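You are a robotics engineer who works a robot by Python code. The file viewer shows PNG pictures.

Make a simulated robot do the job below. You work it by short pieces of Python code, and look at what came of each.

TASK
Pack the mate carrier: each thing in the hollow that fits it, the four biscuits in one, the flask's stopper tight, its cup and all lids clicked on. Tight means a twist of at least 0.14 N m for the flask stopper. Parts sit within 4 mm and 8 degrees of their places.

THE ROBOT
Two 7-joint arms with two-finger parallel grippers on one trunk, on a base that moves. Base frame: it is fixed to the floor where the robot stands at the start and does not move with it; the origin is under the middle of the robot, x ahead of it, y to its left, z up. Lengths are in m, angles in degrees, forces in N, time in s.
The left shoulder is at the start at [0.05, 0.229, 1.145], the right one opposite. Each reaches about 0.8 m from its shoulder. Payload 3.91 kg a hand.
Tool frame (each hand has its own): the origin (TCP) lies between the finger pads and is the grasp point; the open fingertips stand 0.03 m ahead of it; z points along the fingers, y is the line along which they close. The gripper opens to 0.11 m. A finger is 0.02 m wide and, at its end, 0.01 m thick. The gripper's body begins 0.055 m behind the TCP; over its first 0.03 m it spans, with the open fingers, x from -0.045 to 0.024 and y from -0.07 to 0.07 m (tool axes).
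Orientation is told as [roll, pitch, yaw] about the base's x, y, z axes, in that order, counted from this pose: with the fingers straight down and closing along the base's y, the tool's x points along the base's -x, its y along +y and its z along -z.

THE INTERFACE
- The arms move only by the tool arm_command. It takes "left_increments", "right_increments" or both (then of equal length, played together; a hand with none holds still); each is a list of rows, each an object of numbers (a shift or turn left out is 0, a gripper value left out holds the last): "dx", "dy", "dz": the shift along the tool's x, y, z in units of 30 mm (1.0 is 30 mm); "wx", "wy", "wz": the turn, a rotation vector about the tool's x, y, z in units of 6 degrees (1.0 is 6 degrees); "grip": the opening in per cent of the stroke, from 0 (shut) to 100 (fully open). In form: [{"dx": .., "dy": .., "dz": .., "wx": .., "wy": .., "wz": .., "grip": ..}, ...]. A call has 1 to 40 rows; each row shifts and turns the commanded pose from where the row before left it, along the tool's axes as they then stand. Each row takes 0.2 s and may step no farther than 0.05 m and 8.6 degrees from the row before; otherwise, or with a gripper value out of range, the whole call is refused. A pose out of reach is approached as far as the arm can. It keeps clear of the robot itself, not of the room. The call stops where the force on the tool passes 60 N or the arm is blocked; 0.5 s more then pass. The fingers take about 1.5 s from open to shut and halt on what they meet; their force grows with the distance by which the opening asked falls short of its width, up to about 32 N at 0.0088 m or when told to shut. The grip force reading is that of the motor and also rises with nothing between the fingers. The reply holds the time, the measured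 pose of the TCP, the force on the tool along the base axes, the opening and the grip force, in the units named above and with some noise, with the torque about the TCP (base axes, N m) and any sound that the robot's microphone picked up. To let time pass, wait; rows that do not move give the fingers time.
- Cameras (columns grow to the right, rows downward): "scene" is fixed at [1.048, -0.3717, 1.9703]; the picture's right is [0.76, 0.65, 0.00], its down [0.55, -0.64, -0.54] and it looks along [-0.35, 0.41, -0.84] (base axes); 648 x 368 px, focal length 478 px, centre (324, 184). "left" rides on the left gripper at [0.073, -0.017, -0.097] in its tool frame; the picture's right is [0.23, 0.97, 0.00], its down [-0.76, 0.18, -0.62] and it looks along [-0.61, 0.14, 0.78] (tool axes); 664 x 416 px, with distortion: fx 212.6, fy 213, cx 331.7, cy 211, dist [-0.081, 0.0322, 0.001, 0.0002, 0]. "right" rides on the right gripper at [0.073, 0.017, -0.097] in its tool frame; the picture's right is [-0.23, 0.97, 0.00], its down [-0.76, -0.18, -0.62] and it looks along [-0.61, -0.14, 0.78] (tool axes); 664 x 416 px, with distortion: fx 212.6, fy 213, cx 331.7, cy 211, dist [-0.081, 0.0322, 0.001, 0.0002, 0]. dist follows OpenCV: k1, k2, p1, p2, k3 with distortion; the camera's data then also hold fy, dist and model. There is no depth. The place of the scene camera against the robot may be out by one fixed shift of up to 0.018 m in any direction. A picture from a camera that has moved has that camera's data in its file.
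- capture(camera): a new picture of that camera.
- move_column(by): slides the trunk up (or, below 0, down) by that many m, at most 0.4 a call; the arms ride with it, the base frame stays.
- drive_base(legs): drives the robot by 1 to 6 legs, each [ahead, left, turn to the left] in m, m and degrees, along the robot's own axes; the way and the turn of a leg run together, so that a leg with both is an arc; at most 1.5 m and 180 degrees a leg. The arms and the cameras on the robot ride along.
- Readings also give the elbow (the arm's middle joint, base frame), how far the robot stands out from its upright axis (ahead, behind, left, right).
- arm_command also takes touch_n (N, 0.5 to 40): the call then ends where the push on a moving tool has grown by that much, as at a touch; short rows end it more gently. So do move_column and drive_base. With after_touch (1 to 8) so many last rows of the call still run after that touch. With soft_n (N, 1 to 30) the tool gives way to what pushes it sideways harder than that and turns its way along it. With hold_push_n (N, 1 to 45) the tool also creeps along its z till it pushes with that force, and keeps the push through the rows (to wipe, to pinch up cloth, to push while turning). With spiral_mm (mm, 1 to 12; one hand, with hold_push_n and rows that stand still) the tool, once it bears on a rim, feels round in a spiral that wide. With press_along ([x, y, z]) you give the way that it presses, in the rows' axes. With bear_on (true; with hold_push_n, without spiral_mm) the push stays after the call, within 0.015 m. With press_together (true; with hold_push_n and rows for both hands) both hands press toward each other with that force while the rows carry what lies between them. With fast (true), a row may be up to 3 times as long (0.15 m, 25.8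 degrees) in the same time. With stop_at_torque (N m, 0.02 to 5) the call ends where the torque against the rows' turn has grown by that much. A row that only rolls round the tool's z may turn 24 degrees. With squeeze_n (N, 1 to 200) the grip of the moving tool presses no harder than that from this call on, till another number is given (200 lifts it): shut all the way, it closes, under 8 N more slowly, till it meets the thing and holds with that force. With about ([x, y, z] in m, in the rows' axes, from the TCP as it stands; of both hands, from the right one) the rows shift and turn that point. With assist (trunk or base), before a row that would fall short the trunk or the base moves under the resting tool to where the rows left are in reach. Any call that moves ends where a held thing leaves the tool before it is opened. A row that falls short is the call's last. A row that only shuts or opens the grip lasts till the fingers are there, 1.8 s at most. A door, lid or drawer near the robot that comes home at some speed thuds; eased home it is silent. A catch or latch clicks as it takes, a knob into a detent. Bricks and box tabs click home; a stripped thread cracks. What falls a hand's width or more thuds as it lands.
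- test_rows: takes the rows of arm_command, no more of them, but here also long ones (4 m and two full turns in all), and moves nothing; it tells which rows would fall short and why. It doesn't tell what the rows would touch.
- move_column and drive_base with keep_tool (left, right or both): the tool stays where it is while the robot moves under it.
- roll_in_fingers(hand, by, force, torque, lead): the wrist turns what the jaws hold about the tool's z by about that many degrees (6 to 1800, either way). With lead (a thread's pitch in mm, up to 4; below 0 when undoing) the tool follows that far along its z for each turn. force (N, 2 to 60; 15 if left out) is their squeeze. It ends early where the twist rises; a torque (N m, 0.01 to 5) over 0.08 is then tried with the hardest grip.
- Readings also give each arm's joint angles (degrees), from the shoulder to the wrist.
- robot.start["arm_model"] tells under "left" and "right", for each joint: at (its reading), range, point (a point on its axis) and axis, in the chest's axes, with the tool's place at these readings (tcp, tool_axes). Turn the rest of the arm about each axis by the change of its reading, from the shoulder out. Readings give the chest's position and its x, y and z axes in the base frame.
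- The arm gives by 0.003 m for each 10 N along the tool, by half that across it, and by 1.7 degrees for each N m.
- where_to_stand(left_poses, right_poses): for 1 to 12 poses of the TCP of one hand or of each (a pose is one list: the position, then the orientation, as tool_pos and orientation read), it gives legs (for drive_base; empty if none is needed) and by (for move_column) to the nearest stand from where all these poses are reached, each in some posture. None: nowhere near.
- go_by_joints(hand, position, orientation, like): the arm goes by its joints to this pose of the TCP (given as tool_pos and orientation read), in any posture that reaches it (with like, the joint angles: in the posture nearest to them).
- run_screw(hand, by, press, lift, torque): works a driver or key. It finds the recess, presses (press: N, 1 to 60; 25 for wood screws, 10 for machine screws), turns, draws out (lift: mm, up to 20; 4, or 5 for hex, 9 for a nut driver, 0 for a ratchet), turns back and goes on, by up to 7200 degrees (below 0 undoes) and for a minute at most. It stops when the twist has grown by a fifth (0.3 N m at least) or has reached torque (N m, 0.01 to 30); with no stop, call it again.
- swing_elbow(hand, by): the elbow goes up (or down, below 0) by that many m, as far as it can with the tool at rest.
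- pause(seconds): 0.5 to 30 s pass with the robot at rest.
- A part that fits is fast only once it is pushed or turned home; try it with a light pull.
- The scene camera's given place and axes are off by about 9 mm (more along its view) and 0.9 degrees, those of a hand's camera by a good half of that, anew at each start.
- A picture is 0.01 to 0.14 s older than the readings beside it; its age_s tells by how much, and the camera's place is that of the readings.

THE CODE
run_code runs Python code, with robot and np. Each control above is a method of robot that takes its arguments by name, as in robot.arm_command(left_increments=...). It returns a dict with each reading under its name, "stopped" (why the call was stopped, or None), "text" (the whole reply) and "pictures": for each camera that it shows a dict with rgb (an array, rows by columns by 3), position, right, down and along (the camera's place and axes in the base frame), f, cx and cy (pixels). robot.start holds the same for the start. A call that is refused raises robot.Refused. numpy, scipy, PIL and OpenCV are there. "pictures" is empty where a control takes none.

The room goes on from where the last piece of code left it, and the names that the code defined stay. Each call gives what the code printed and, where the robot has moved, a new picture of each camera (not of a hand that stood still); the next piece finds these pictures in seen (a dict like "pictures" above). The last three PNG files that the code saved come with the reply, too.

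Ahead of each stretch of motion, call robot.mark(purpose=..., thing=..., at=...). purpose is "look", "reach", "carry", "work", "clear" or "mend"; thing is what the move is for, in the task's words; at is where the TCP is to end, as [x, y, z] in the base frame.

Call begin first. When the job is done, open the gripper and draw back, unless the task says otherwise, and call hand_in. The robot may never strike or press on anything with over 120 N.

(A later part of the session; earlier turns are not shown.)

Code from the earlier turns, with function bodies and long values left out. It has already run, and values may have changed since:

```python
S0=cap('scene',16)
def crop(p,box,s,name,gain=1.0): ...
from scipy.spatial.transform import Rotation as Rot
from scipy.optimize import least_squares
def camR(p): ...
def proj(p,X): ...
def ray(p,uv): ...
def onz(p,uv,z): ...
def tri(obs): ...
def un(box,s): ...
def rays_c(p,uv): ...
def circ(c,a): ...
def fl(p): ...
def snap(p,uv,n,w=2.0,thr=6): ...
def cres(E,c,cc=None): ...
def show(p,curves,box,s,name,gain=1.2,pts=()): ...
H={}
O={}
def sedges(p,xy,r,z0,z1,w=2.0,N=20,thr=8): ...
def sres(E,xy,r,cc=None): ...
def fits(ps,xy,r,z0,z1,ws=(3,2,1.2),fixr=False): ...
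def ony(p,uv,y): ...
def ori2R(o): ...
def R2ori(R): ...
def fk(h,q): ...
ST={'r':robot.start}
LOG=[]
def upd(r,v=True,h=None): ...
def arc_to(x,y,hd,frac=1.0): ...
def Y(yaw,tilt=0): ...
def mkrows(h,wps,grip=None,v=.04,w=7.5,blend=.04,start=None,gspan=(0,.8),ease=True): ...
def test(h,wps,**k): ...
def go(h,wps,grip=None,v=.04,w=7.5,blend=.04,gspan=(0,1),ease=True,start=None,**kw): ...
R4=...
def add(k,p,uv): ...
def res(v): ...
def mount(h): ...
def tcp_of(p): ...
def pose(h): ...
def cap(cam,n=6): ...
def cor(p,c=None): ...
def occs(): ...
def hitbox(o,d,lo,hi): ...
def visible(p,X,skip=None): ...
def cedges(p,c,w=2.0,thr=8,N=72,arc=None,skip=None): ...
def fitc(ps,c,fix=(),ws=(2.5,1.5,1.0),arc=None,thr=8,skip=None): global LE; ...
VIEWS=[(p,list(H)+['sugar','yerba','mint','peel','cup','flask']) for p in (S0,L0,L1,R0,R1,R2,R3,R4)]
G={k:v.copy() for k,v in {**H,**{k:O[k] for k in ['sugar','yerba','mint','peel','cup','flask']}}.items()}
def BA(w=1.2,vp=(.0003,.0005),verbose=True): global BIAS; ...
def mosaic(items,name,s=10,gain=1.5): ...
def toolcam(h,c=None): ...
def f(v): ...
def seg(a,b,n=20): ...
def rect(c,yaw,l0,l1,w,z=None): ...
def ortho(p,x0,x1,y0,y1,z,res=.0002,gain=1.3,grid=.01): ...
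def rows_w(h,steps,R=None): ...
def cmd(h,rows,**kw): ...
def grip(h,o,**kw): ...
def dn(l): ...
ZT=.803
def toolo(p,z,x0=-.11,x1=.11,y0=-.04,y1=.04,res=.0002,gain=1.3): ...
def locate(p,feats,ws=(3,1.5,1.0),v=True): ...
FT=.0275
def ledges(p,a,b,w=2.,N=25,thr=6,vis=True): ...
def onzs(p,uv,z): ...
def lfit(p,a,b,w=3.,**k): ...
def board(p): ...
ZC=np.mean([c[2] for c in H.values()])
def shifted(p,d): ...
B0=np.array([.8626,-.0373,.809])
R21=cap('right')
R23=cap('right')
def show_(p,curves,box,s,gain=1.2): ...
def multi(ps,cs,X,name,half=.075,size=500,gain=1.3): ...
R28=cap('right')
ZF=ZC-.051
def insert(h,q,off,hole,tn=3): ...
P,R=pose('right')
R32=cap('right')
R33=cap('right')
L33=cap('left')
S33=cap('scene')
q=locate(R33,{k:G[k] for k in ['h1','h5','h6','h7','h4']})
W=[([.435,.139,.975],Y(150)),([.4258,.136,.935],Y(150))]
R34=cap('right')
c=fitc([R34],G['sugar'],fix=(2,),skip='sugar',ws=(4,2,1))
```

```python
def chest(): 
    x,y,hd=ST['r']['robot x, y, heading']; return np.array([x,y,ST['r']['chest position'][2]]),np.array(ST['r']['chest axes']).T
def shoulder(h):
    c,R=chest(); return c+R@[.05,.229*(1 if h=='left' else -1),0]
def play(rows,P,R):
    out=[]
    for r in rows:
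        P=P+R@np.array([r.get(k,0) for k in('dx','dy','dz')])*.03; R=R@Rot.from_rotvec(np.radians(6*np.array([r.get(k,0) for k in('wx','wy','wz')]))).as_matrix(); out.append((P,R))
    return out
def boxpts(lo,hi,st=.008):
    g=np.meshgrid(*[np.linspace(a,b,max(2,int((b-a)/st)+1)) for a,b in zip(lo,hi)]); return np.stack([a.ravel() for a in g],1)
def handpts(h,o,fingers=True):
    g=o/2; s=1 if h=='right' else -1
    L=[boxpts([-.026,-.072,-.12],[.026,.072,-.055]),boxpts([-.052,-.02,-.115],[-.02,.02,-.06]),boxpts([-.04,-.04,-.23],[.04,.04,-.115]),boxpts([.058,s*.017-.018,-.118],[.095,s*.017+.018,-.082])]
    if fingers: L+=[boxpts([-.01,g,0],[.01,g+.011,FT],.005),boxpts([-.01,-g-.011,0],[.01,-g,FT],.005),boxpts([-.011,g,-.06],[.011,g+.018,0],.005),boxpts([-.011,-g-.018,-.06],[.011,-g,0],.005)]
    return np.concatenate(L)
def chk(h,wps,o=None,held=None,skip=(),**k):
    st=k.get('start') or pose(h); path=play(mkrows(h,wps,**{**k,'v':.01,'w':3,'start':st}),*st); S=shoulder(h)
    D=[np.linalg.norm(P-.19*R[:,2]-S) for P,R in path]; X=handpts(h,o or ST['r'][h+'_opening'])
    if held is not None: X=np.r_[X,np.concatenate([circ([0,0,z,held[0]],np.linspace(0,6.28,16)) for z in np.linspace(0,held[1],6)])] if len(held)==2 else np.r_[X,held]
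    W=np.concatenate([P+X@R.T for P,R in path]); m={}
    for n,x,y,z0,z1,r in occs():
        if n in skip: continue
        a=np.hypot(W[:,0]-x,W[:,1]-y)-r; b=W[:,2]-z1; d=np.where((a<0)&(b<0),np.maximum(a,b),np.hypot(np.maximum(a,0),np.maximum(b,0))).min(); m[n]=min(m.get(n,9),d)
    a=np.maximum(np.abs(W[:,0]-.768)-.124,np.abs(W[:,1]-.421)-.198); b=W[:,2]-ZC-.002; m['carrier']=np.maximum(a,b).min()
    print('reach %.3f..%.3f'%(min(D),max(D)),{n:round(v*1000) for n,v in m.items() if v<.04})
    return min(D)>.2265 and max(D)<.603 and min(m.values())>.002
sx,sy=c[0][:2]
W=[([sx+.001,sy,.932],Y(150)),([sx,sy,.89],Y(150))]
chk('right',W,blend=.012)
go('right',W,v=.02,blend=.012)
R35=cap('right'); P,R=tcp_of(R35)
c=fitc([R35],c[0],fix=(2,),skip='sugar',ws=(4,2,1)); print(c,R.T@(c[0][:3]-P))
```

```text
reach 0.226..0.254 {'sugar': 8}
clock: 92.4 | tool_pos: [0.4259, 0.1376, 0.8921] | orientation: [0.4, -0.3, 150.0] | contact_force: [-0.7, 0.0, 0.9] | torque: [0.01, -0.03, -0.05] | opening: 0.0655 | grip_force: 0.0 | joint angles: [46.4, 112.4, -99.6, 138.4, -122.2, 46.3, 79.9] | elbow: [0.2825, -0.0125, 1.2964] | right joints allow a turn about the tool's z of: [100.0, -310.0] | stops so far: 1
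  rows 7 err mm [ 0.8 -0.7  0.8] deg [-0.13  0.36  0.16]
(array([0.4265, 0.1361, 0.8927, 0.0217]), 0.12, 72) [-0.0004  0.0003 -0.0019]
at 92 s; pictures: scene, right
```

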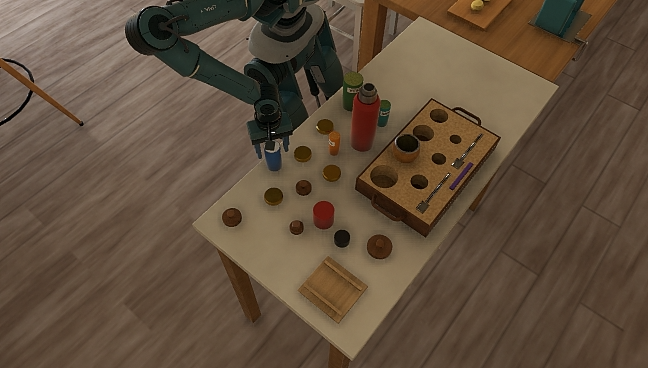

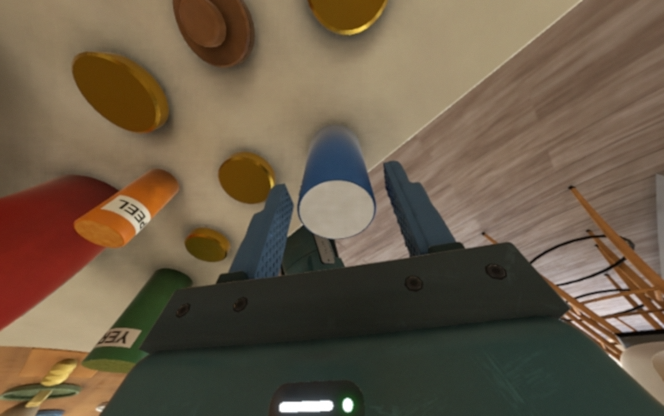

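```python
def held_off(h,c,key):
    p=cap(h); P,R=tcp_of(p); c2=fitc([p],c,fix=(2,),skip=key,ws=(4,2,1)); top=R.T@(c2[0][:3]-P); b=R.T@(np.r_[c2[0][:2],ZT]-P); b[1]=top[1]
    print('held',c2,top,b); return b,p
r=grip('right',0,squeeze_n=20)
off,R36=held_off('right',c[0],'sugar')
O.pop('sugar'); P,R=pose('right'); hx,hy=H['h5'][:2]; zt=ZC+off[2]
W=[(P+[0,0,.03],None),([.52,.16,zt+.035],Y(150)),([hx-.02,hy-.05,zt+.035],Y(150)),([hx,hy,zt+.03],None),([hx,hy,zt+.009],None)]
robot.mark(purpose='carry',thing='sugar tin',at=[hx,hy,ZF+off[2]])
if chk('right',W,held=(.023,off[2]),blend=.03) and .04<r['right_opening']<.05:
    go('right',W,blend=.03,v=.035)
    R37=cap('right'); q=locate(R37,{k:H[k] for k in H if k not in('h2','h5')})
    P,R=tcp_of(q); b=P+R@off; print(b)
    multi([cap('scene'),q],[np.r_[b,.0225],H['h5']],b,'b.png',size=700,half=.05)
```

```text
clock: 93.7 | tool_pos: [0.4258, 0.1379, 0.8918] | orientation: [0.3, -0.3, 150.0] | contact_force: [-0.6, -0.1, 0.2] | mean force: [0.05, 0.0, -0.07] | torque: [0.0, 0.0, 0.02] | opening: 0.0457 | grip_force: 18.7 | joint angles: [46.4, 112.5, -99.5, 138.5, -122.0, 46.3, 79.7] | elbow: [0.2821, -0.0127, 1.2963] | right joints allow a turn about the tool's z of: [100.0, -310.0] | stops so far: 1
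  cam-tcp [0.4253 0.1371 0.8924] [  0.28  -0.35 150.04]
held (array([0.4247, 0.1378, 0.8927, 0.0219]), 0.12, 60) [-0.0009 -0.0003 -0.0003] [-0.0003 -0.0003  0.0894]
reach 0.237..0.506 {'B2': 39, 'gourd': 37, 'carrier': 7}
clock: 97.5 | tool_pos: [0.7926, 0.3318, 0.9587] | orientation: [0.1, 0.3, 149.9] | contact_force: [0.7, 0.0, -1.8] | torque: [0.01, -0.01, 0.03] | opening: 0.0457 | grip_force: 18.2 | joint angles: [68.9, 42.8, -70.4, 75.1, -106.4, 90.6, 71.7] | elbow: [0.5537, 0.1447, 1.1497] | right joints allow a turn about the tool's z of: [100.0, -240.0] | stops so far: 1
  rows 17 err mm [0.6 0.2 1. ] deg [-0.13 -0.35 -0.01]
located by {'h1': 41, 'h6': 20, 'h7': 39} shift mm [-0.13  0.08 -0.86] tcp [0.7914 0.3314 0.9579] [ -0.05   0.37 149.99] res 0.18
[0.7917 0.3316 0.8685]
at 98 s; pictures: scene, right, b.png
```

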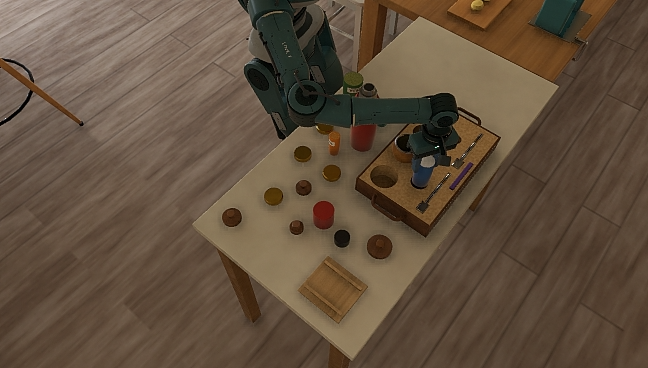

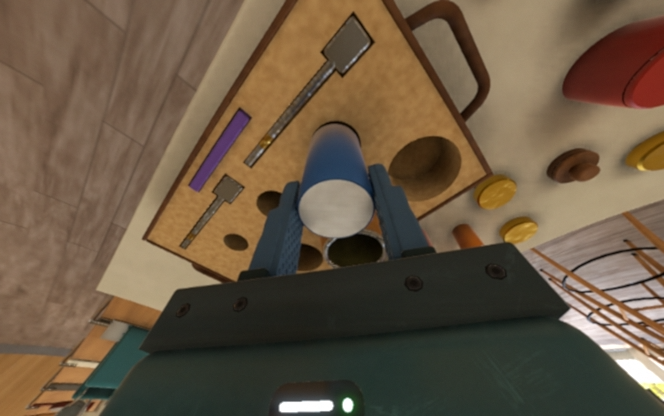

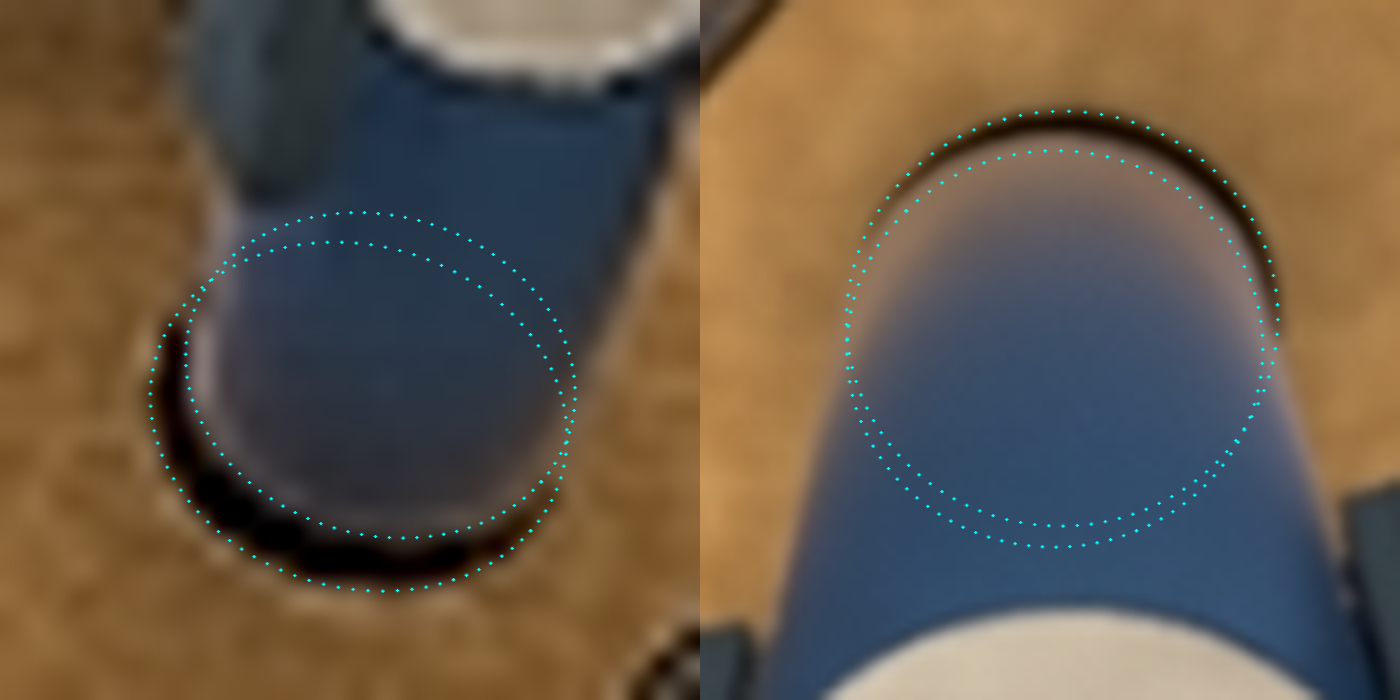

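```python
def held_off(h,c,key,Hh,p=None):
    p=p or cap(h); P,R=tcp_of(p); c2=fitc([p],c,fix=(3,),skip=key,ws=(4,2,1)); top=R.T@(c2[0][:3]-P); b=R.T@(c2[0][:3]-[0,0,Hh]-P); b[1]=top[1]
    print('held',c2,top,b); return b,p
off,_=held_off('right',G['sugar'],'sugar',.09,R36)
r=insert('right',q,off,'h5')
R38=cap('right'); q=locate(R38,{k:H[k] for k in H if k not in('h2','h5')}); P,R=tcp_of(q); print(P+R@off)
```

```text
held (array([0.4259, 0.1368, 0.8946, 0.0215]), 0.12, 62) [ 0.0006  0.     -0.0023] [0.0012 0.     0.0877]
corr [-1.9376  0.5882] gap 10.743576901201756
clock: 102.6 | tool_pos: [0.7896, 0.3321, 0.9017] | orientation: [0.1, 0.3, 149.9] | contact_force: [-0.5, -0.3, -1.2] | torque: [0.01, -0.04, 0.0] | opening: 0.0457 | grip_force: 18.7 | joint angles: [63.8, 41.0, -72.0, 71.5, -108.8, 84.0, 70.5] | elbow: [0.5514, 0.1534, 1.1304] | right joints allow a turn about the tool's z of: [100.0, -240.0] | a touch in row 21; it went on from row 28 | stops so far: 1
  cam-tcp [0.789  0.3315 0.9   ] [  0.01   0.23 150.07]
located by {'h1': 31, 'h6': 17} shift mm [ 0.02  0.56 -0.51] tcp [0.789  0.3321 0.8995] [  0.02   0.23 150.06] res 0.24
[0.7903 0.3313 0.8118]
at 103 s; pictures: scene, right
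```

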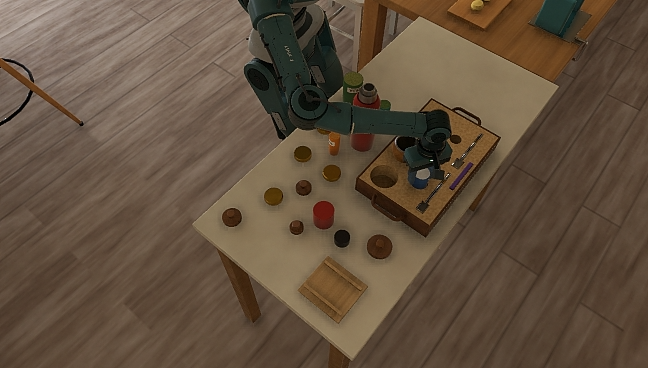

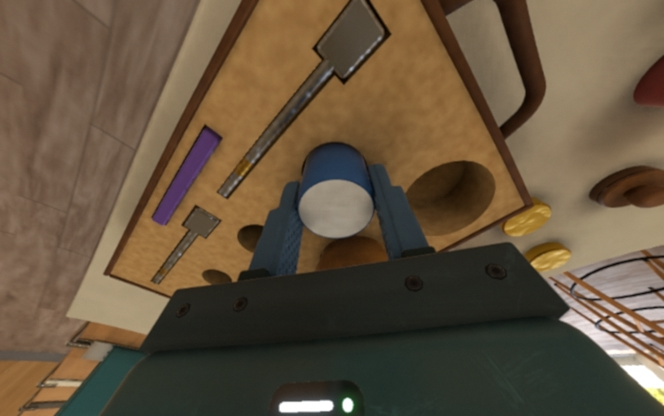

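```python
robot.mark(purpose='clear',thing='sugar tin',at=[0.79,0.33,0.95])
grip('right',.06)
P,R=pose('right')
go('right',[(P+[0,0,.05],None)],v=.03)
O['sugar']=np.r_[H['h5'][:2],.901,.0215]
R39=cap('right'); q=locate(R39,{k:H[k] for k in H if k not in('h2','h5')})
print(fitc([q],O['sugar'],fix=(3,),skip='sugar'),fitc([q],O['sugar'],fix=(2,),skip='sugar')); Q39=q
QB=[shifted(p,B0-board(p)[0]) for p in (R4,R21,R23)]
for p in QB: p['occ']=[]
print('knob',fitc(QB+[S0],[.815,.127,.831,.0105],skip='kn',thr=3,arc=(180,120)))
print('disc',fitc(QB+[S0],[.815,.127,.814,.034],skip='Ly',arc=(180,80)))
print('foot',fitc(QB+[S0],[.815,.127,.803,.033],skip='Ly',arc=(0,70)))
multi(QB[1:],[[.815,.127,.831,.0105],[.815,.127,.814,.034],[.815,.127,.803,.033]],[.815,.127,.815],'a.png',size=750,half=.036,gain=1.7)
multi([R28,R28],[],O['Lp'][:3],'b.png',size=600,half=.03,gain=1.7)
multi(QB[1:],[O['stop']],O['stop'][:3],'c.png',size=600,half=.03,gain=2.5)
```

```text
clock: 103.2 | tool_pos: [0.7897, 0.3319, 0.9018] | orientation: [0.1, 0.3, 149.9] | contact_force: [-0.5, 0.3, 0.1] | mean force: [-0.47, 0.08, -0.65] | torque: [-0.01, 0.01, -0.02] | opening: 0.0596 | grip_force: 0.1 | joint angles: [63.8, 41.0, -72.0, 71.5, -108.8, 84.0, 70.5] | elbow: [0.5514, 0.1534, 1.1304] | right joints allow a turn about the tool's z of: [100.0, -240.0] | stops so far: 1
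  cam-tcp [0.789  0.3313 0.9002] [  0.01   0.27 150.06]
clock: 104.3 | tool_pos: [0.789, 0.3321, 0.9518] | orientation: [0.1, 0.3, 149.9] | contact_force: [-0.9, 0.6, -0.3] | torque: [0.01, -0.02, 0.0] | opening: 0.0596 | grip_force: 0.0 | joint angles: [67.9, 42.9, -70.4, 75.4, -106.8, 89.8, 72.0] | elbow: [0.5518, 0.1496, 1.1488] | right joints allow a turn about the tool's z of: [100.0, -240.0] | stops so far: 1
  rows 4 err mm [ 1.  -0.   0.7] deg 
located by {'h1': 33, 'h7': 25} shift mm [-0.55  0.89 -0.32] tcp [0.7895 0.3322 0.9506] [  0.09   0.37 150.  ] res 0.17
(array([0.7908, 0.331 , 0.9021, 0.0215]), 0.11, 72) (array([0.7904, 0.3314, 0.901 , 0.0217]), 0.11, 72)
knob (array([0.8168, 0.1277, 0.8306, 0.0105]), 0.25, 249)
disc (array([0.8173, 0.1278, 0.8144, 0.0326]), 0.2, 263)
foot (array([0.817 , 0.1285, 0.8013, 0.0331]), 0.13, 284)
at 104 s; pictures: scene, right, a.png, b.png, c.png
```

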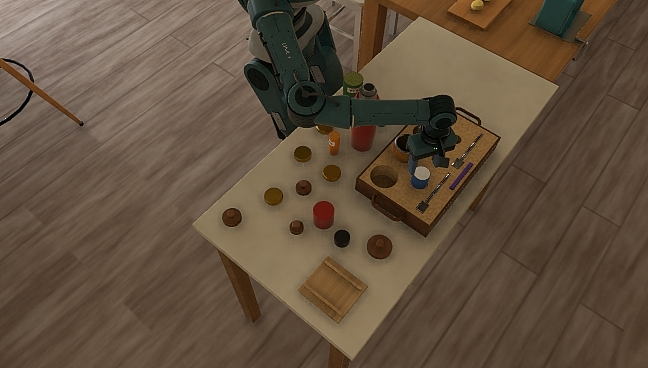

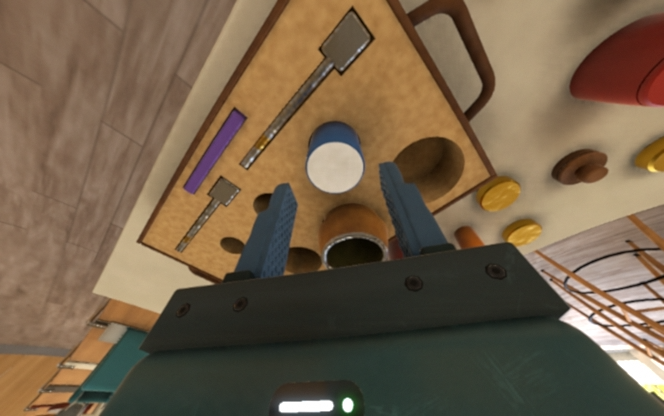

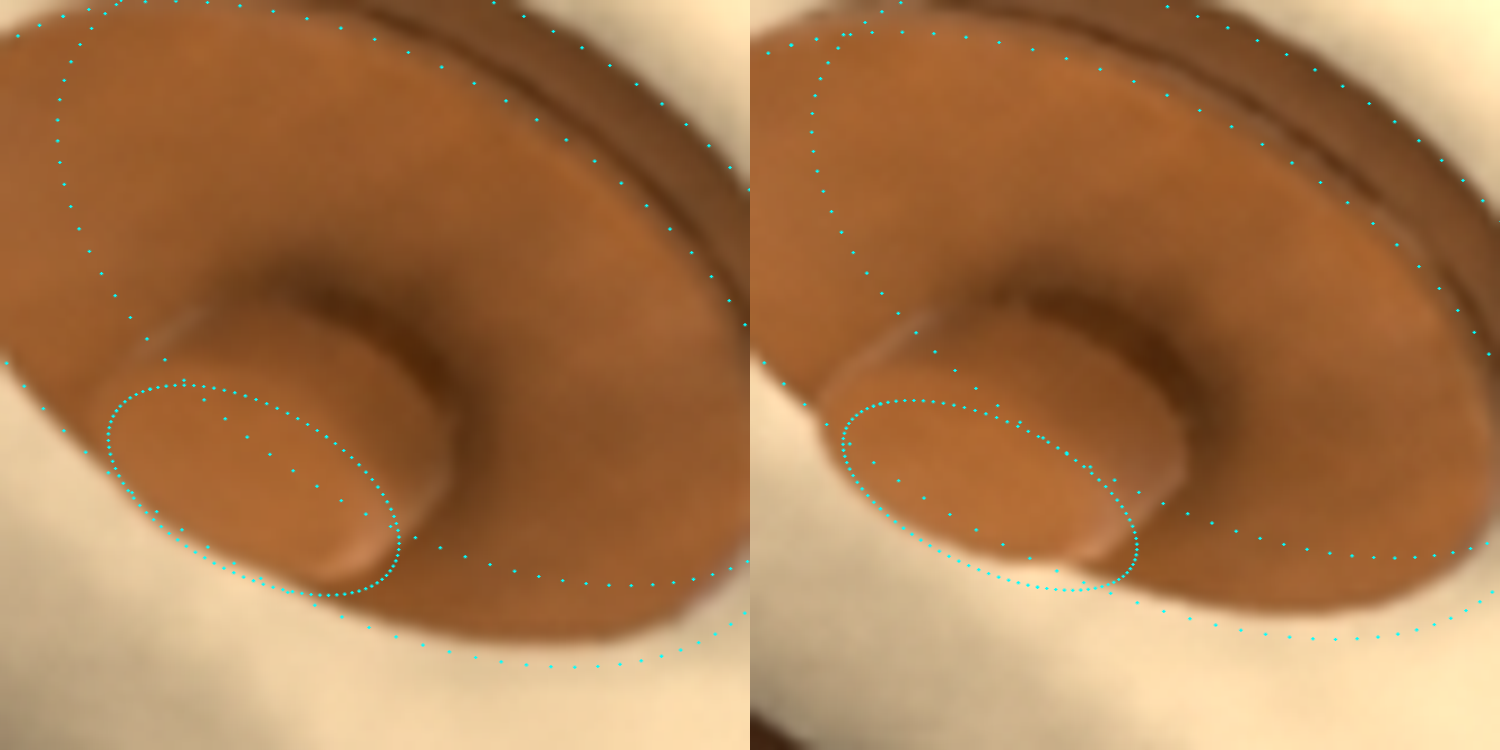

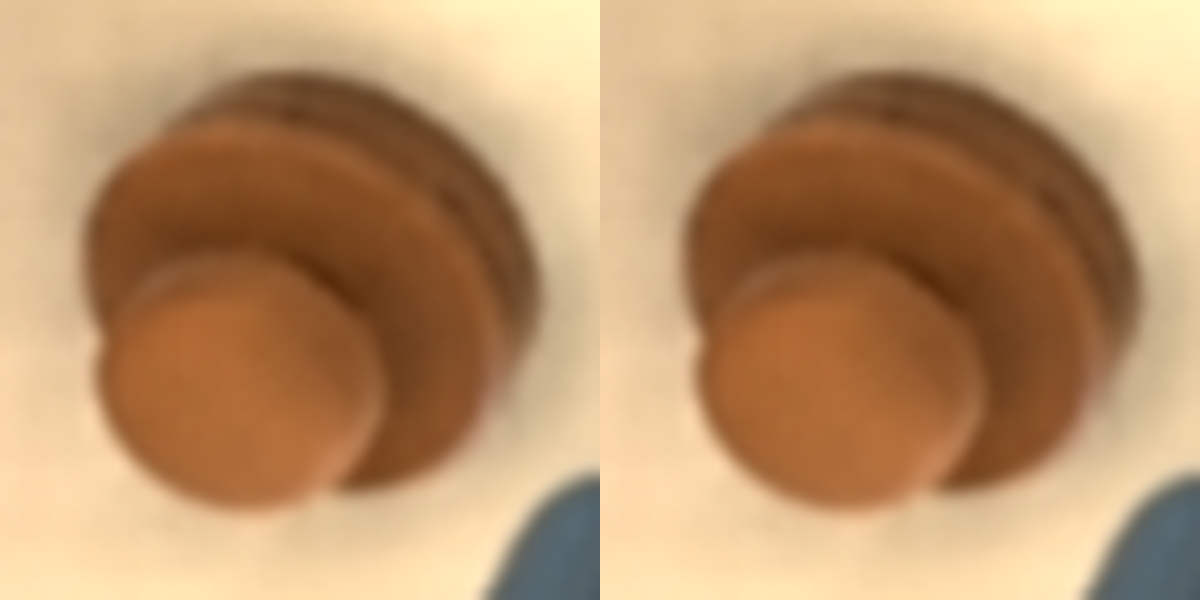

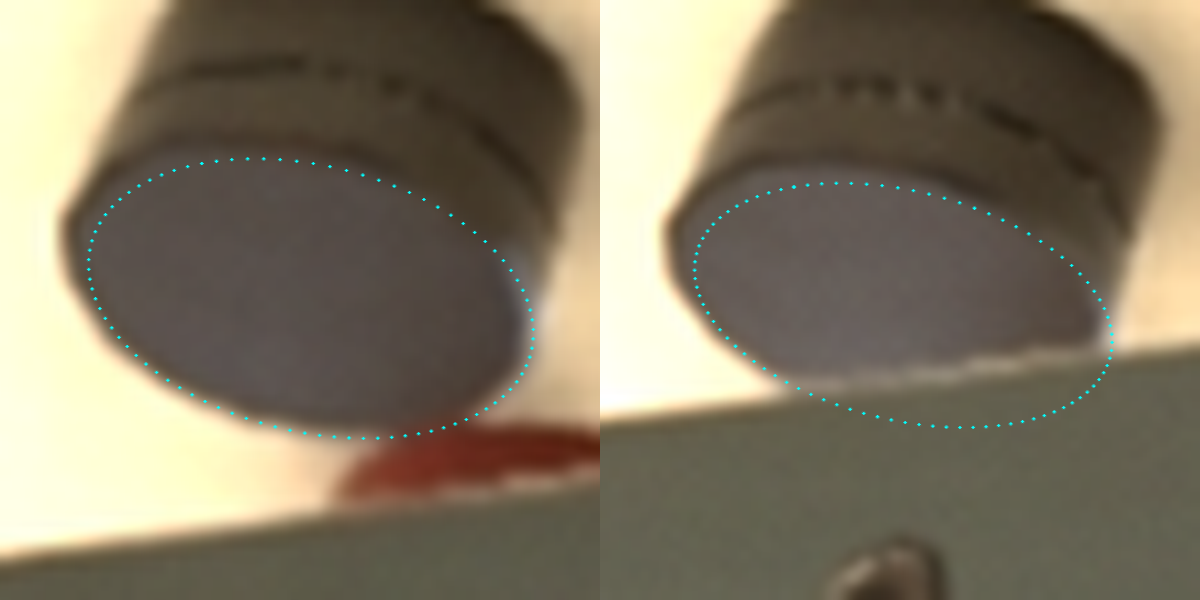

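```python
ZT=.8018; O['sugar']=np.array([.7907,.3311,.9018,.0215]); O['Ly']=np.array([.817,.128,.8144,.0328])
lx,ly=O['Ls'][:2]; print(lx,ly)
robot.mark(purpose='reach',thing='sugar tin lid',at=[lx,ly,.843])
W=[([.74,.26,.965],None),([lx+.02,ly+.02,.925],Y(150)),([lx,ly,.872],Y(150))]
if chk('right',W,o=.06):
    go('right',W,grip=.04)
    R40=cap('right'); P,R=tcp_of(R40)
    a=fitc([R40],[lx,ly,ZT,.026],fix=(2,),skip='Ls',arc=(0,75),ws=(5,2,1)); print(a)
    b=fitc([R40],[a[0][0],a[0][1],.8142,.0257],fix=(2,),skip='Ls',ws=(2,1)); print(b,P)
    multi([R40],[a[0],b[0],np.r_[b[0][:2],.8306,.0105]],b[0][:3],'a.png',size=800,half=.04,gain=1.7)
```

```text
0.46256907475042885 -0.06553190462072467
reach 0.375..0.504 {'Ls': 33, 'kn': 24, 'sugar': 22}
clock: 108.3 | tool_pos: [0.4623, -0.0667, 0.8711] | orientation: [-0.3, 0.3, 150.1] | contact_force: [-0.8, 0.2, 0.2] | torque: [0.01, 0.01, -0.01] | opening: 0.0412 | grip_force: 0.0 | joint angles: [47.9, 112.0, -102.0, 97.7, -75.9, 37.6, 19.1] | elbow: [0.2824, -0.016, 1.2955] | right joints allow a turn about the tool's z of: [260.0, -190.0] | stops so far: 1
  rows 17 err mm [-0.2 -0.7 -1.7] deg [ 0.03 -0.36  0.06]
(array([ 0.463 , -0.0661,  0.8018,  0.0257]), 0.12, 72)
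(array([ 0.4633, -0.0662,  0.8142,  0.0259]), 0.12, 50) [ 0.4624 -0.0662  0.8703]
at 108 s; pictures: scene, right, a.png
```

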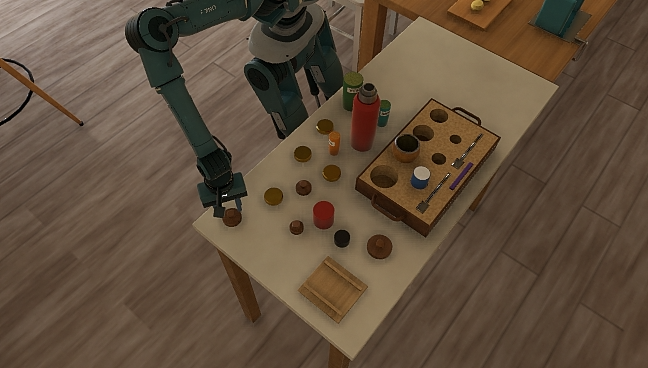

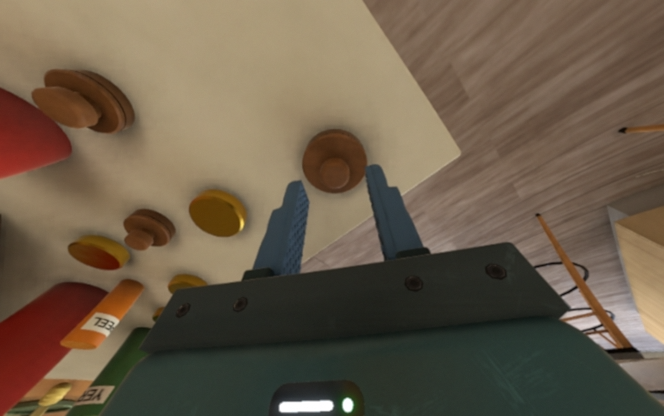

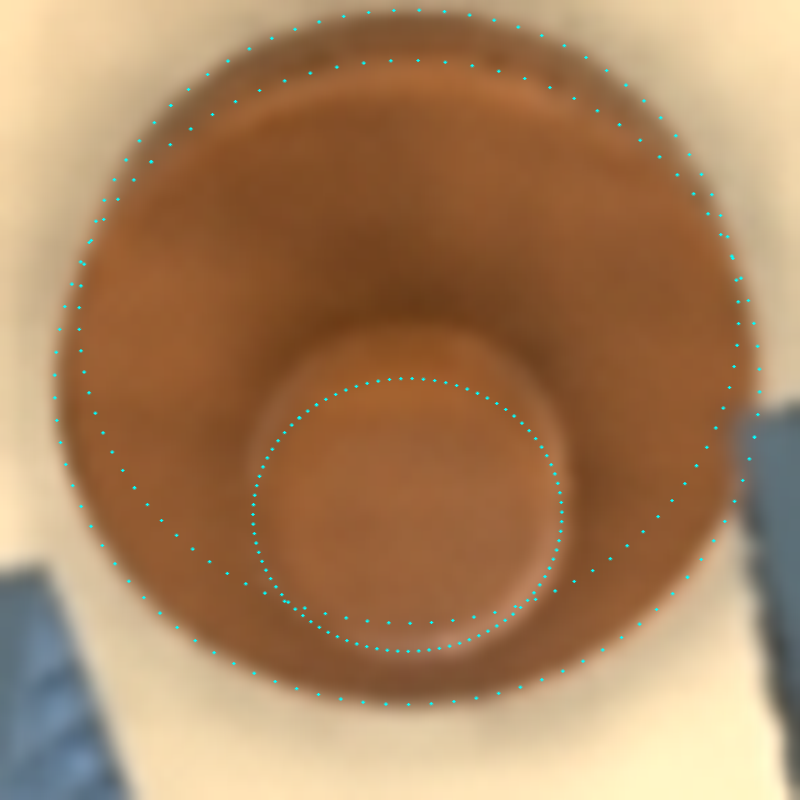

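```python
def lid_in_hand(p,c,r):
    P,R=tcp_of(p); c=np.array([c[0],c[1],c[2],r]); p=dict(p); p['occ']=[]
    for w in (3,1.5,1):
        Ea=cedges(p,np.r_[c[:2],c[2]-.0124,r],w,arc=(0,70)); Eb=cedges(p,c,w,arc=(0,70))
        s=least_squares(lambda v:np.r_[cres(Ea,[v[0],v[1],v[2]-.0124,r]),cres(Eb,[*v,r]),(v[2]-c[2])/.001],c[:3],loss='cauchy',f_scale=.3*w,x_scale=.001); c[:3]=s.x
    off=R.T@(c[:3]-[0,0,.0124]-P); print('lid bottom in tool',off,np.median(np.abs(s.fun))); return off,c
go('right',[([.4632,-.0661,.843],Y(150))],v=.015)
r=grip('right',0,squeeze_n=30)
R41=cap('right'); off,c=lid_in_hand(R41,b[0],.0258)
multi([R41],[c,np.r_[c[:2],c[2]-.0124,c[3]],np.r_[c[:2],c[2]+.0165,.011]],c[:3],'a.png',size=800,half=.04,gain=1.7)
O.pop('Ls'); P,R=pose('right'); hx,hy,hz=O['sugar'][:3]; zt=hz+off[2]
W=[(P+[0,0,.04],None),([.55,.03,.945],Y(150)),([hx-.01,hy-.02,zt+.035],Y(150)),([hx,hy,zt+.025],None),([hx,hy,zt+.009],None)]
robot.mark(purpose='carry',thing='sugar tin lid',at=[hx,hy,zt-.008])
if chk('right',W,held=(.026,off[2]),blend=.03) and .018<r['right_opening']<.026:
    go('right',W,blend=.03,v=.04)
    R42=cap('right'); q=locate(R42,{k:H[k] for k in H if k not in('h2','h5')})
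    P,R=tcp_of(q); b=P+R@off; print(b,O['sugar'])
    multi([cap('scene'),q],[np.r_[b,.0258],np.r_[O['sugar'][:3],.023],H['h5']],b,'b.png',size=700,half=.05)
```

```text
clock: 109.5 | tool_pos: [0.4637, -0.0653, 0.8436] | orientation: [-0.1, -0.4, 150.0] | contact_force: [0.2, 0.0, 0.8] | torque: [0.02, -0.02, 0.02] | opening: 0.0416 | grip_force: 0.3 | joint angles: [48.6, 107.6, -105.7, 94.4, -75.9, 35.1, 19.6] | elbow: [0.2957, -0.0149, 1.2785] | right joints allow a turn about the tool's z of: [160.0, -190.0] | stops so far: 1
  rows 5 err mm [-0.2  0.8 -0.7] deg [0.17 0.45 0.07]
clock: 110.2 | tool_pos: [0.4635, -0.0652, 0.8437] | orientation: [-0.1, -0.3, 150.0] | contact_force: [-0.8, 0.0, 0.1] | mean force: [0.11, 0.24, 0.19] | torque: [-0.02, 0.01, -0.03] | opening: 0.0203 | grip_force: 32.3 | joint angles: [48.6, 107.7, -105.6, 94.5, -75.9, 35.0, 19.6] | elbow: [0.2957, -0.0149, 1.2785] | right joints allow a turn about the tool's z of: [160.0, -190.0] | stops so far: 1
  cam-tcp [ 0.4628 -0.0652  0.8424] [  0.06  -0.46 150.08]
lid bottom in tool [-0.0003  0.0002  0.0421] 0.22957265344246433
reach 0.375..0.507 {'gourd': 34, 'sugar': 9}
clock: 114.2 | tool_pos: [0.7917, 0.3312, 0.955] | orientation: [0.0, 0.1, 150.0] | contact_force: [-0.2, 0.0, -0.4] | torque: [0.01, 0.0, 0.01] | opening: 0.0203 | grip_force: 31.5 | joint angles: [67.1, 42.4, -68.2, 74.7, -107.7, 91.1, 71.2] | elbow: [0.5575, 0.1485, 1.1448] | right joints allow a turn about the tool's z of: [100.0, -240.0] | stops so far: 1
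  rows 18 err mm [0.5 0.3 1.4] deg [-0.03  0.03  0.04]
located by {'h1': 55, 'h6': 35, 'h7': 60} shift mm [-0.05 -0.62 -0.83] tcp [0.7912 0.3308 0.9535] [  0.05  -0.01 150.04] res 0.21
[0.7908 0.3307 0.9114] [0.7907 0.3311 0.9018 0.0215]
at 114 s; pictures: scene, right, a.png, b.png
```

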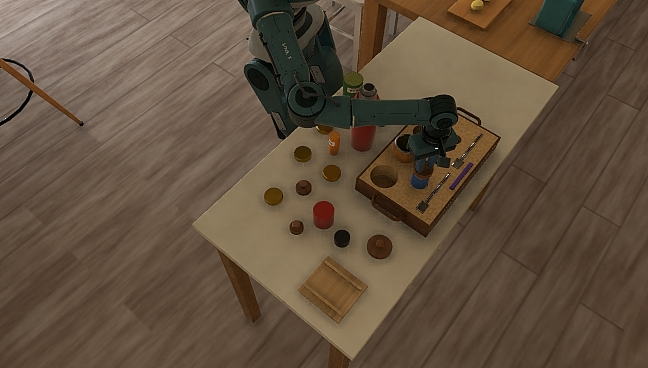

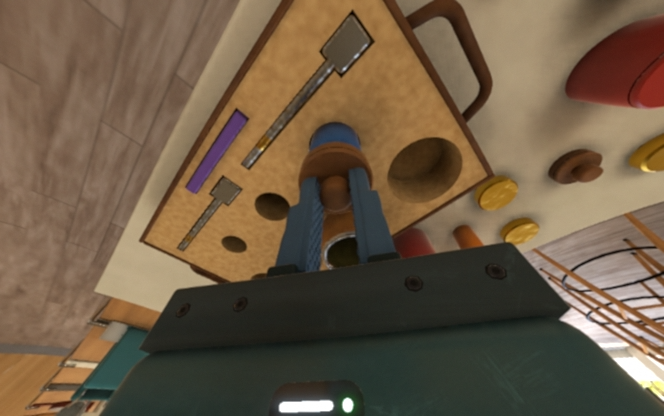

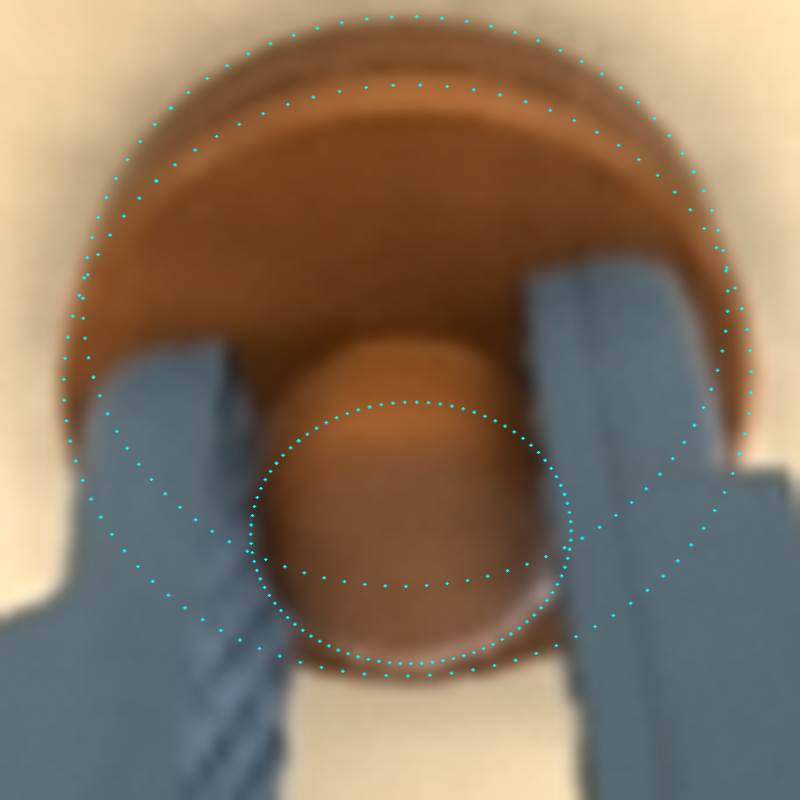

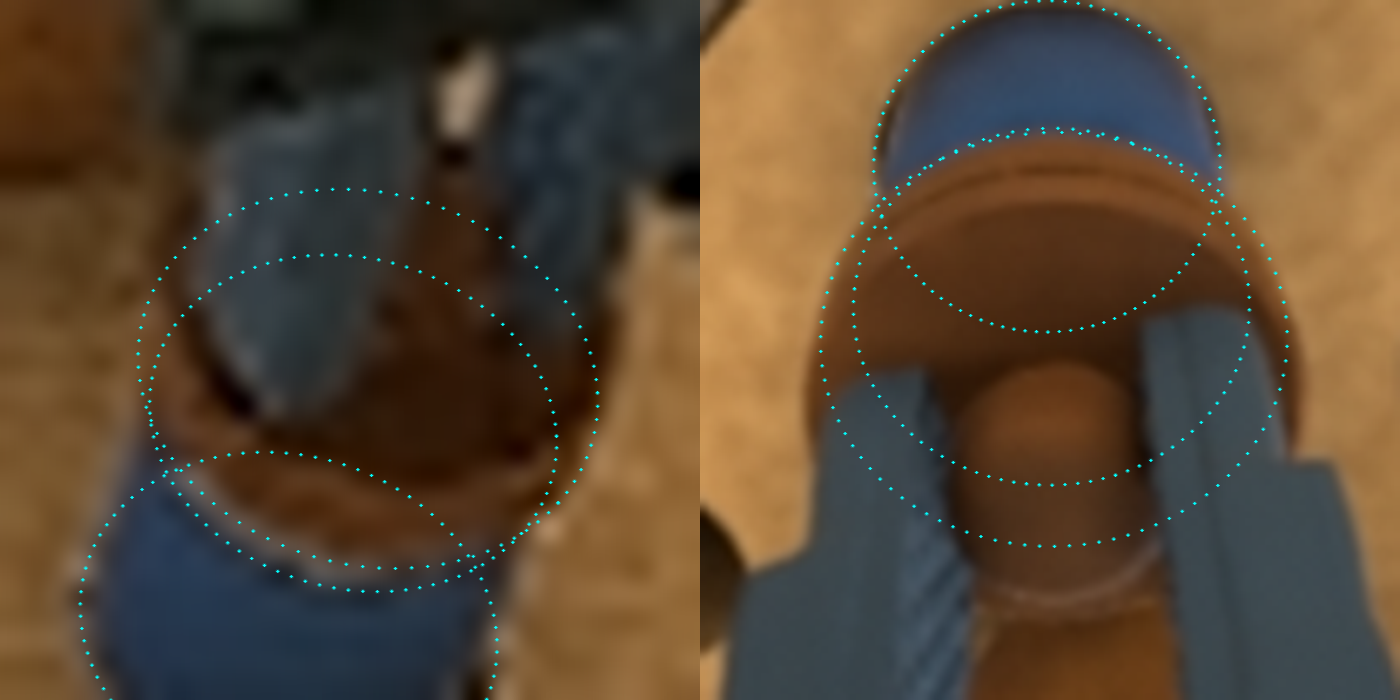

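```python
HF=lambda *ex:{k:H[k] for k in H if k not in ex}
r=cmd('right',rows_w('right',[[.0002,.0003,-.003]]+dn([3,2]+[1]*14)),touch_n=3)
R43=cap('right'); q=locate(R43,HF('h2','h5')); P,R=tcp_of(q); print((P+R@off-O['sugar'][:3])*1000)
```

```text
clock: 118.0 | tool_pos: [0.792, 0.3311, 0.9355] | orientation: [0.0, 0.0, 150.0] | contact_force: [-0.7, 0.7, -0.4] | torque: [0.02, 0.0, 0.03] | opening: 0.0203 | grip_force: 31.9 | joint angles: [65.6, 41.8, -68.7, 73.4, -108.5, 89.1, 70.6] | elbow: [0.5488, 0.1521, 1.136] | right joints allow a turn about the tool's z of: [100.0, -240.0] | stops so far: 1 | stopped in row 16 (right hand): the force on the tool changed by as much as was asked; the commanded pose now lies on the row's line, as far along as the tool got
  cam-tcp [0.7924 0.3308 0.9358] [  0.09   0.04 150.01]
located by {'h1': 55, 'h6': 34, 'h7': 49} shift mm [-1.16  0.4  -0.28] tcp [0.7912 0.3312 0.9356] [  0.08   0.03 150.02] res 0.2
[ 0.178   0.0659 -8.3121]
at 118 s; pictures: scene, right
```

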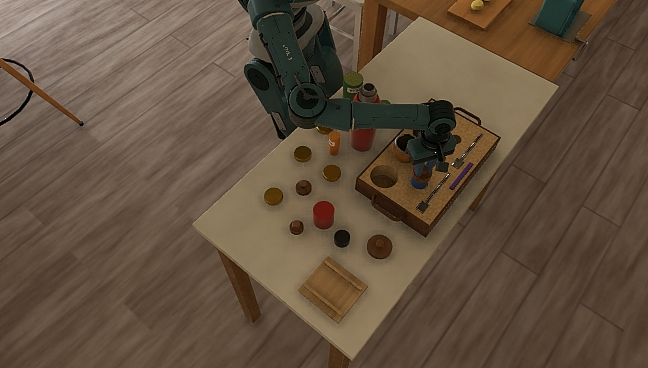

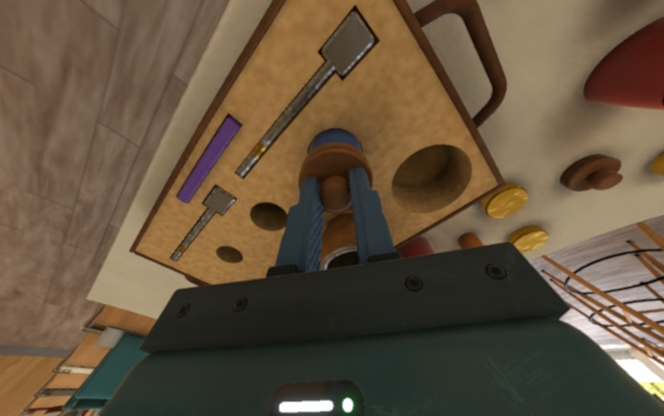

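```python
robot.mark(purpose='work',thing='sugar tin lid',at=[hx,hy,.934])
r=cmd('right',[{}]*6,hold_push_n=20)
R44=cap('right'); q=locate(R44,HF('h2','h5')); P,R=tcp_of(q); print((P+R@off-O['sugar'][:3])*1000)
mosaic([(R43,(285,115,385,225)),(R44,(285,115,385,225))],'a.png',7,1.6)
```

```text
clock: 119.3 | tool_pos: [0.7909, 0.3318, 0.9357] | orientation: [-0.1, 0.2, 150.0] | contact_force: [-4.1, -1.8, 19.4] | mean force: [-2.96, -1.49, 14.53] | torque: [-0.11, 0.16, 0.02] | opening: 0.0203 | grip_force: 31.8 | joint angles: [65.4, 41.5, -68.7, 72.8, -108.7, 88.7, 70.3] | elbow: [0.5507, 0.1514, 1.1365] | right joints allow a turn about the tool's z of: [100.0, -240.0] | heard: snap | stops so far: 1
  cam-tcp [0.7923 0.3298 0.9347] [ -0.04   0.07 149.98]
located by {'h1': 53, 'h6': 33, 'h7': 45} shift mm [-0.78  1.1  -0.64] tcp [0.7915 0.3309 0.9341] [ -0.03   0.07 149.98] res 0.15
[ 0.5039 -0.1964 -9.7757]
at 119 s; pictures: scene, a.png
```

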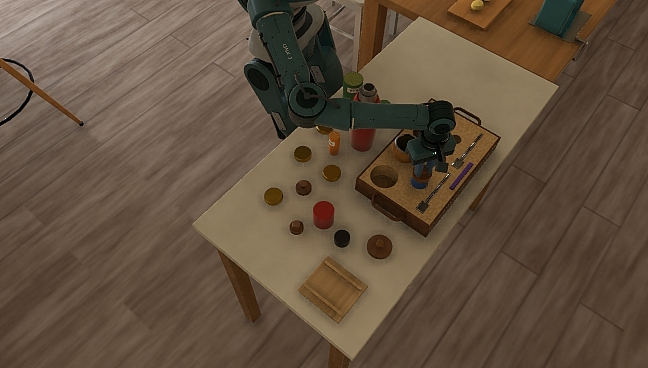

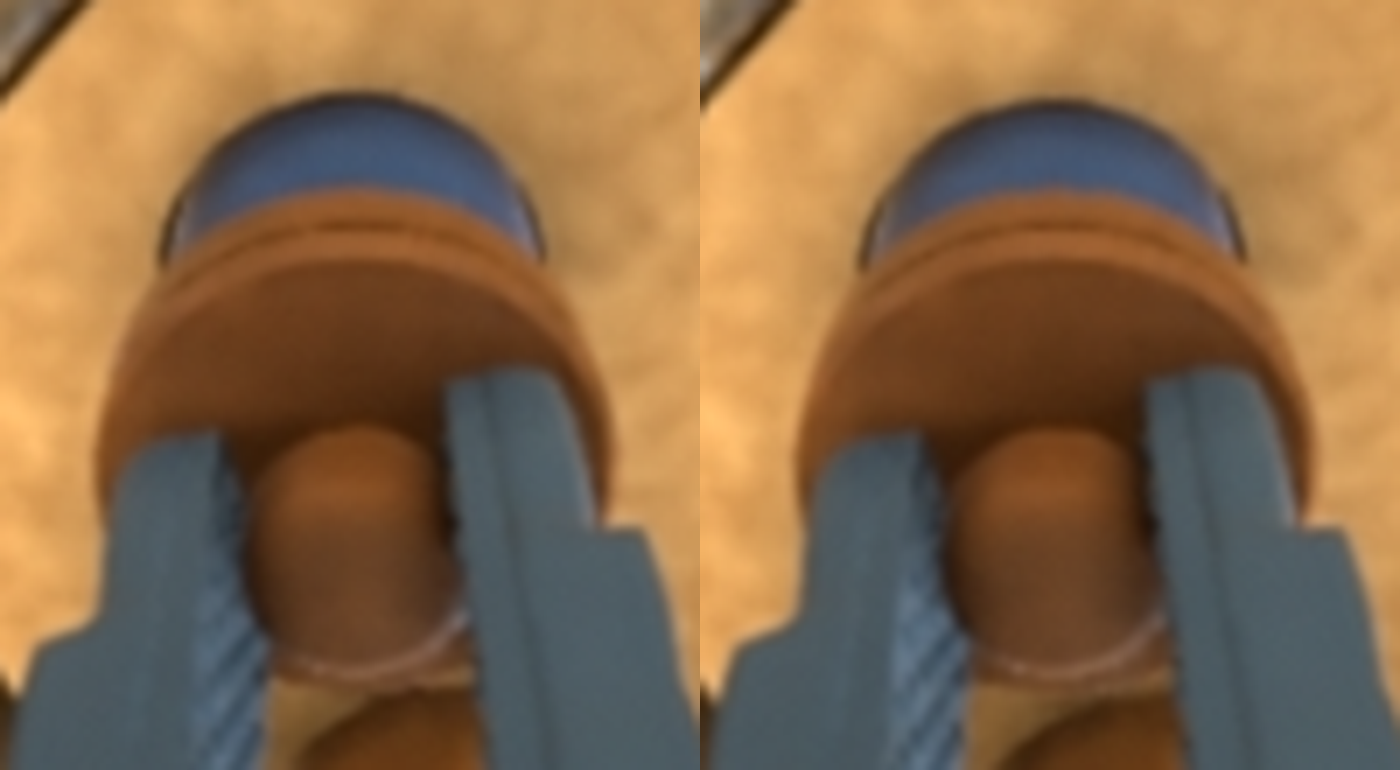

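```python
r=cmd('right',rows_w('right',dn([-3,-3]))+[{}]*3)
R45=cap('right'); q=locate(R45,HF('h2','h5')); P,R=tcp_of(q); print((P+R@off-O['sugar'][:3])*1000)
```

```text
clock: 120.4 | tool_pos: [0.7913, 0.3318, 0.9358] | orientation: [0.0, 0.1, 150.0] | contact_force: [-2.8, -0.6, 9.7] | mean force: [-2.54, -0.86, 10.44] | torque: [-0.03, 0.12, 0.01] | opening: 0.0203 | grip_force: 32.4 | joint angles: [65.5, 41.5, -68.7, 72.9, -108.6, 88.8, 70.3] | elbow: [0.5507, 0.1514, 1.1365] | right joints allow a turn about the tool's z of: [100.0, -240.0] | stops so far: 1
  cam-tcp [0.792  0.3307 0.9336] [  0.04   0.04 150.06]
located by {'h1': 54, 'h6': 33, 'h7': 45} shift mm [-0.14  0.48  0.64] tcp [0.7918 0.3312 0.9343] [  0.05   0.03 150.04] res 0.2
[ 0.8196  0.0059 -9.5777]
at 120 s; pictures: scene
```

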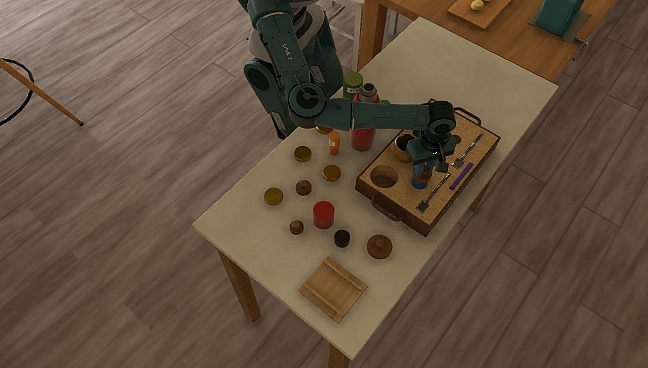

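```python
r=cmd('right',rows_w('right',dn([-4,-4,-3]))+[{}]*3)
R45=cap('right'); q=locate(R45,HF('h2','h5')); P,R=tcp_of(q); print((P+R@off-O['sugar'][:3])*1000)
```

```text
clock: 121.7 | tool_pos: [0.7914, 0.3321, 0.9399] | orientation: [0.1, 0.0, 150.0] | contact_force: [0.5, -1.2, -1.2] | mean force: [-0.24, 0.0, -1.36] | torque: [0.02, -0.01, -0.01] | opening: 0.0203 | grip_force: 31.9 | joint angles: [65.9, 41.9, -68.6, 73.6, -108.4, 89.5, 70.7] | elbow: [0.552, 0.1493, 1.1382] | right joints allow a turn about the tool's z of: [100.0, -240.0] | stops so far: 1
  cam-tcp [0.7929 0.3313 0.94  ] [  0.17   0.01 149.91]
located by {'h1': 55, 'h6': 33, 'h7': 57} shift mm [-1.22 -0.52 -0.95] tcp [0.7917 0.3308 0.9391] [  0.13  -0.01 149.98] res 0.28
[ 0.6179 -0.3693 -4.7419]
at 122 s; pictures: scene, right
```

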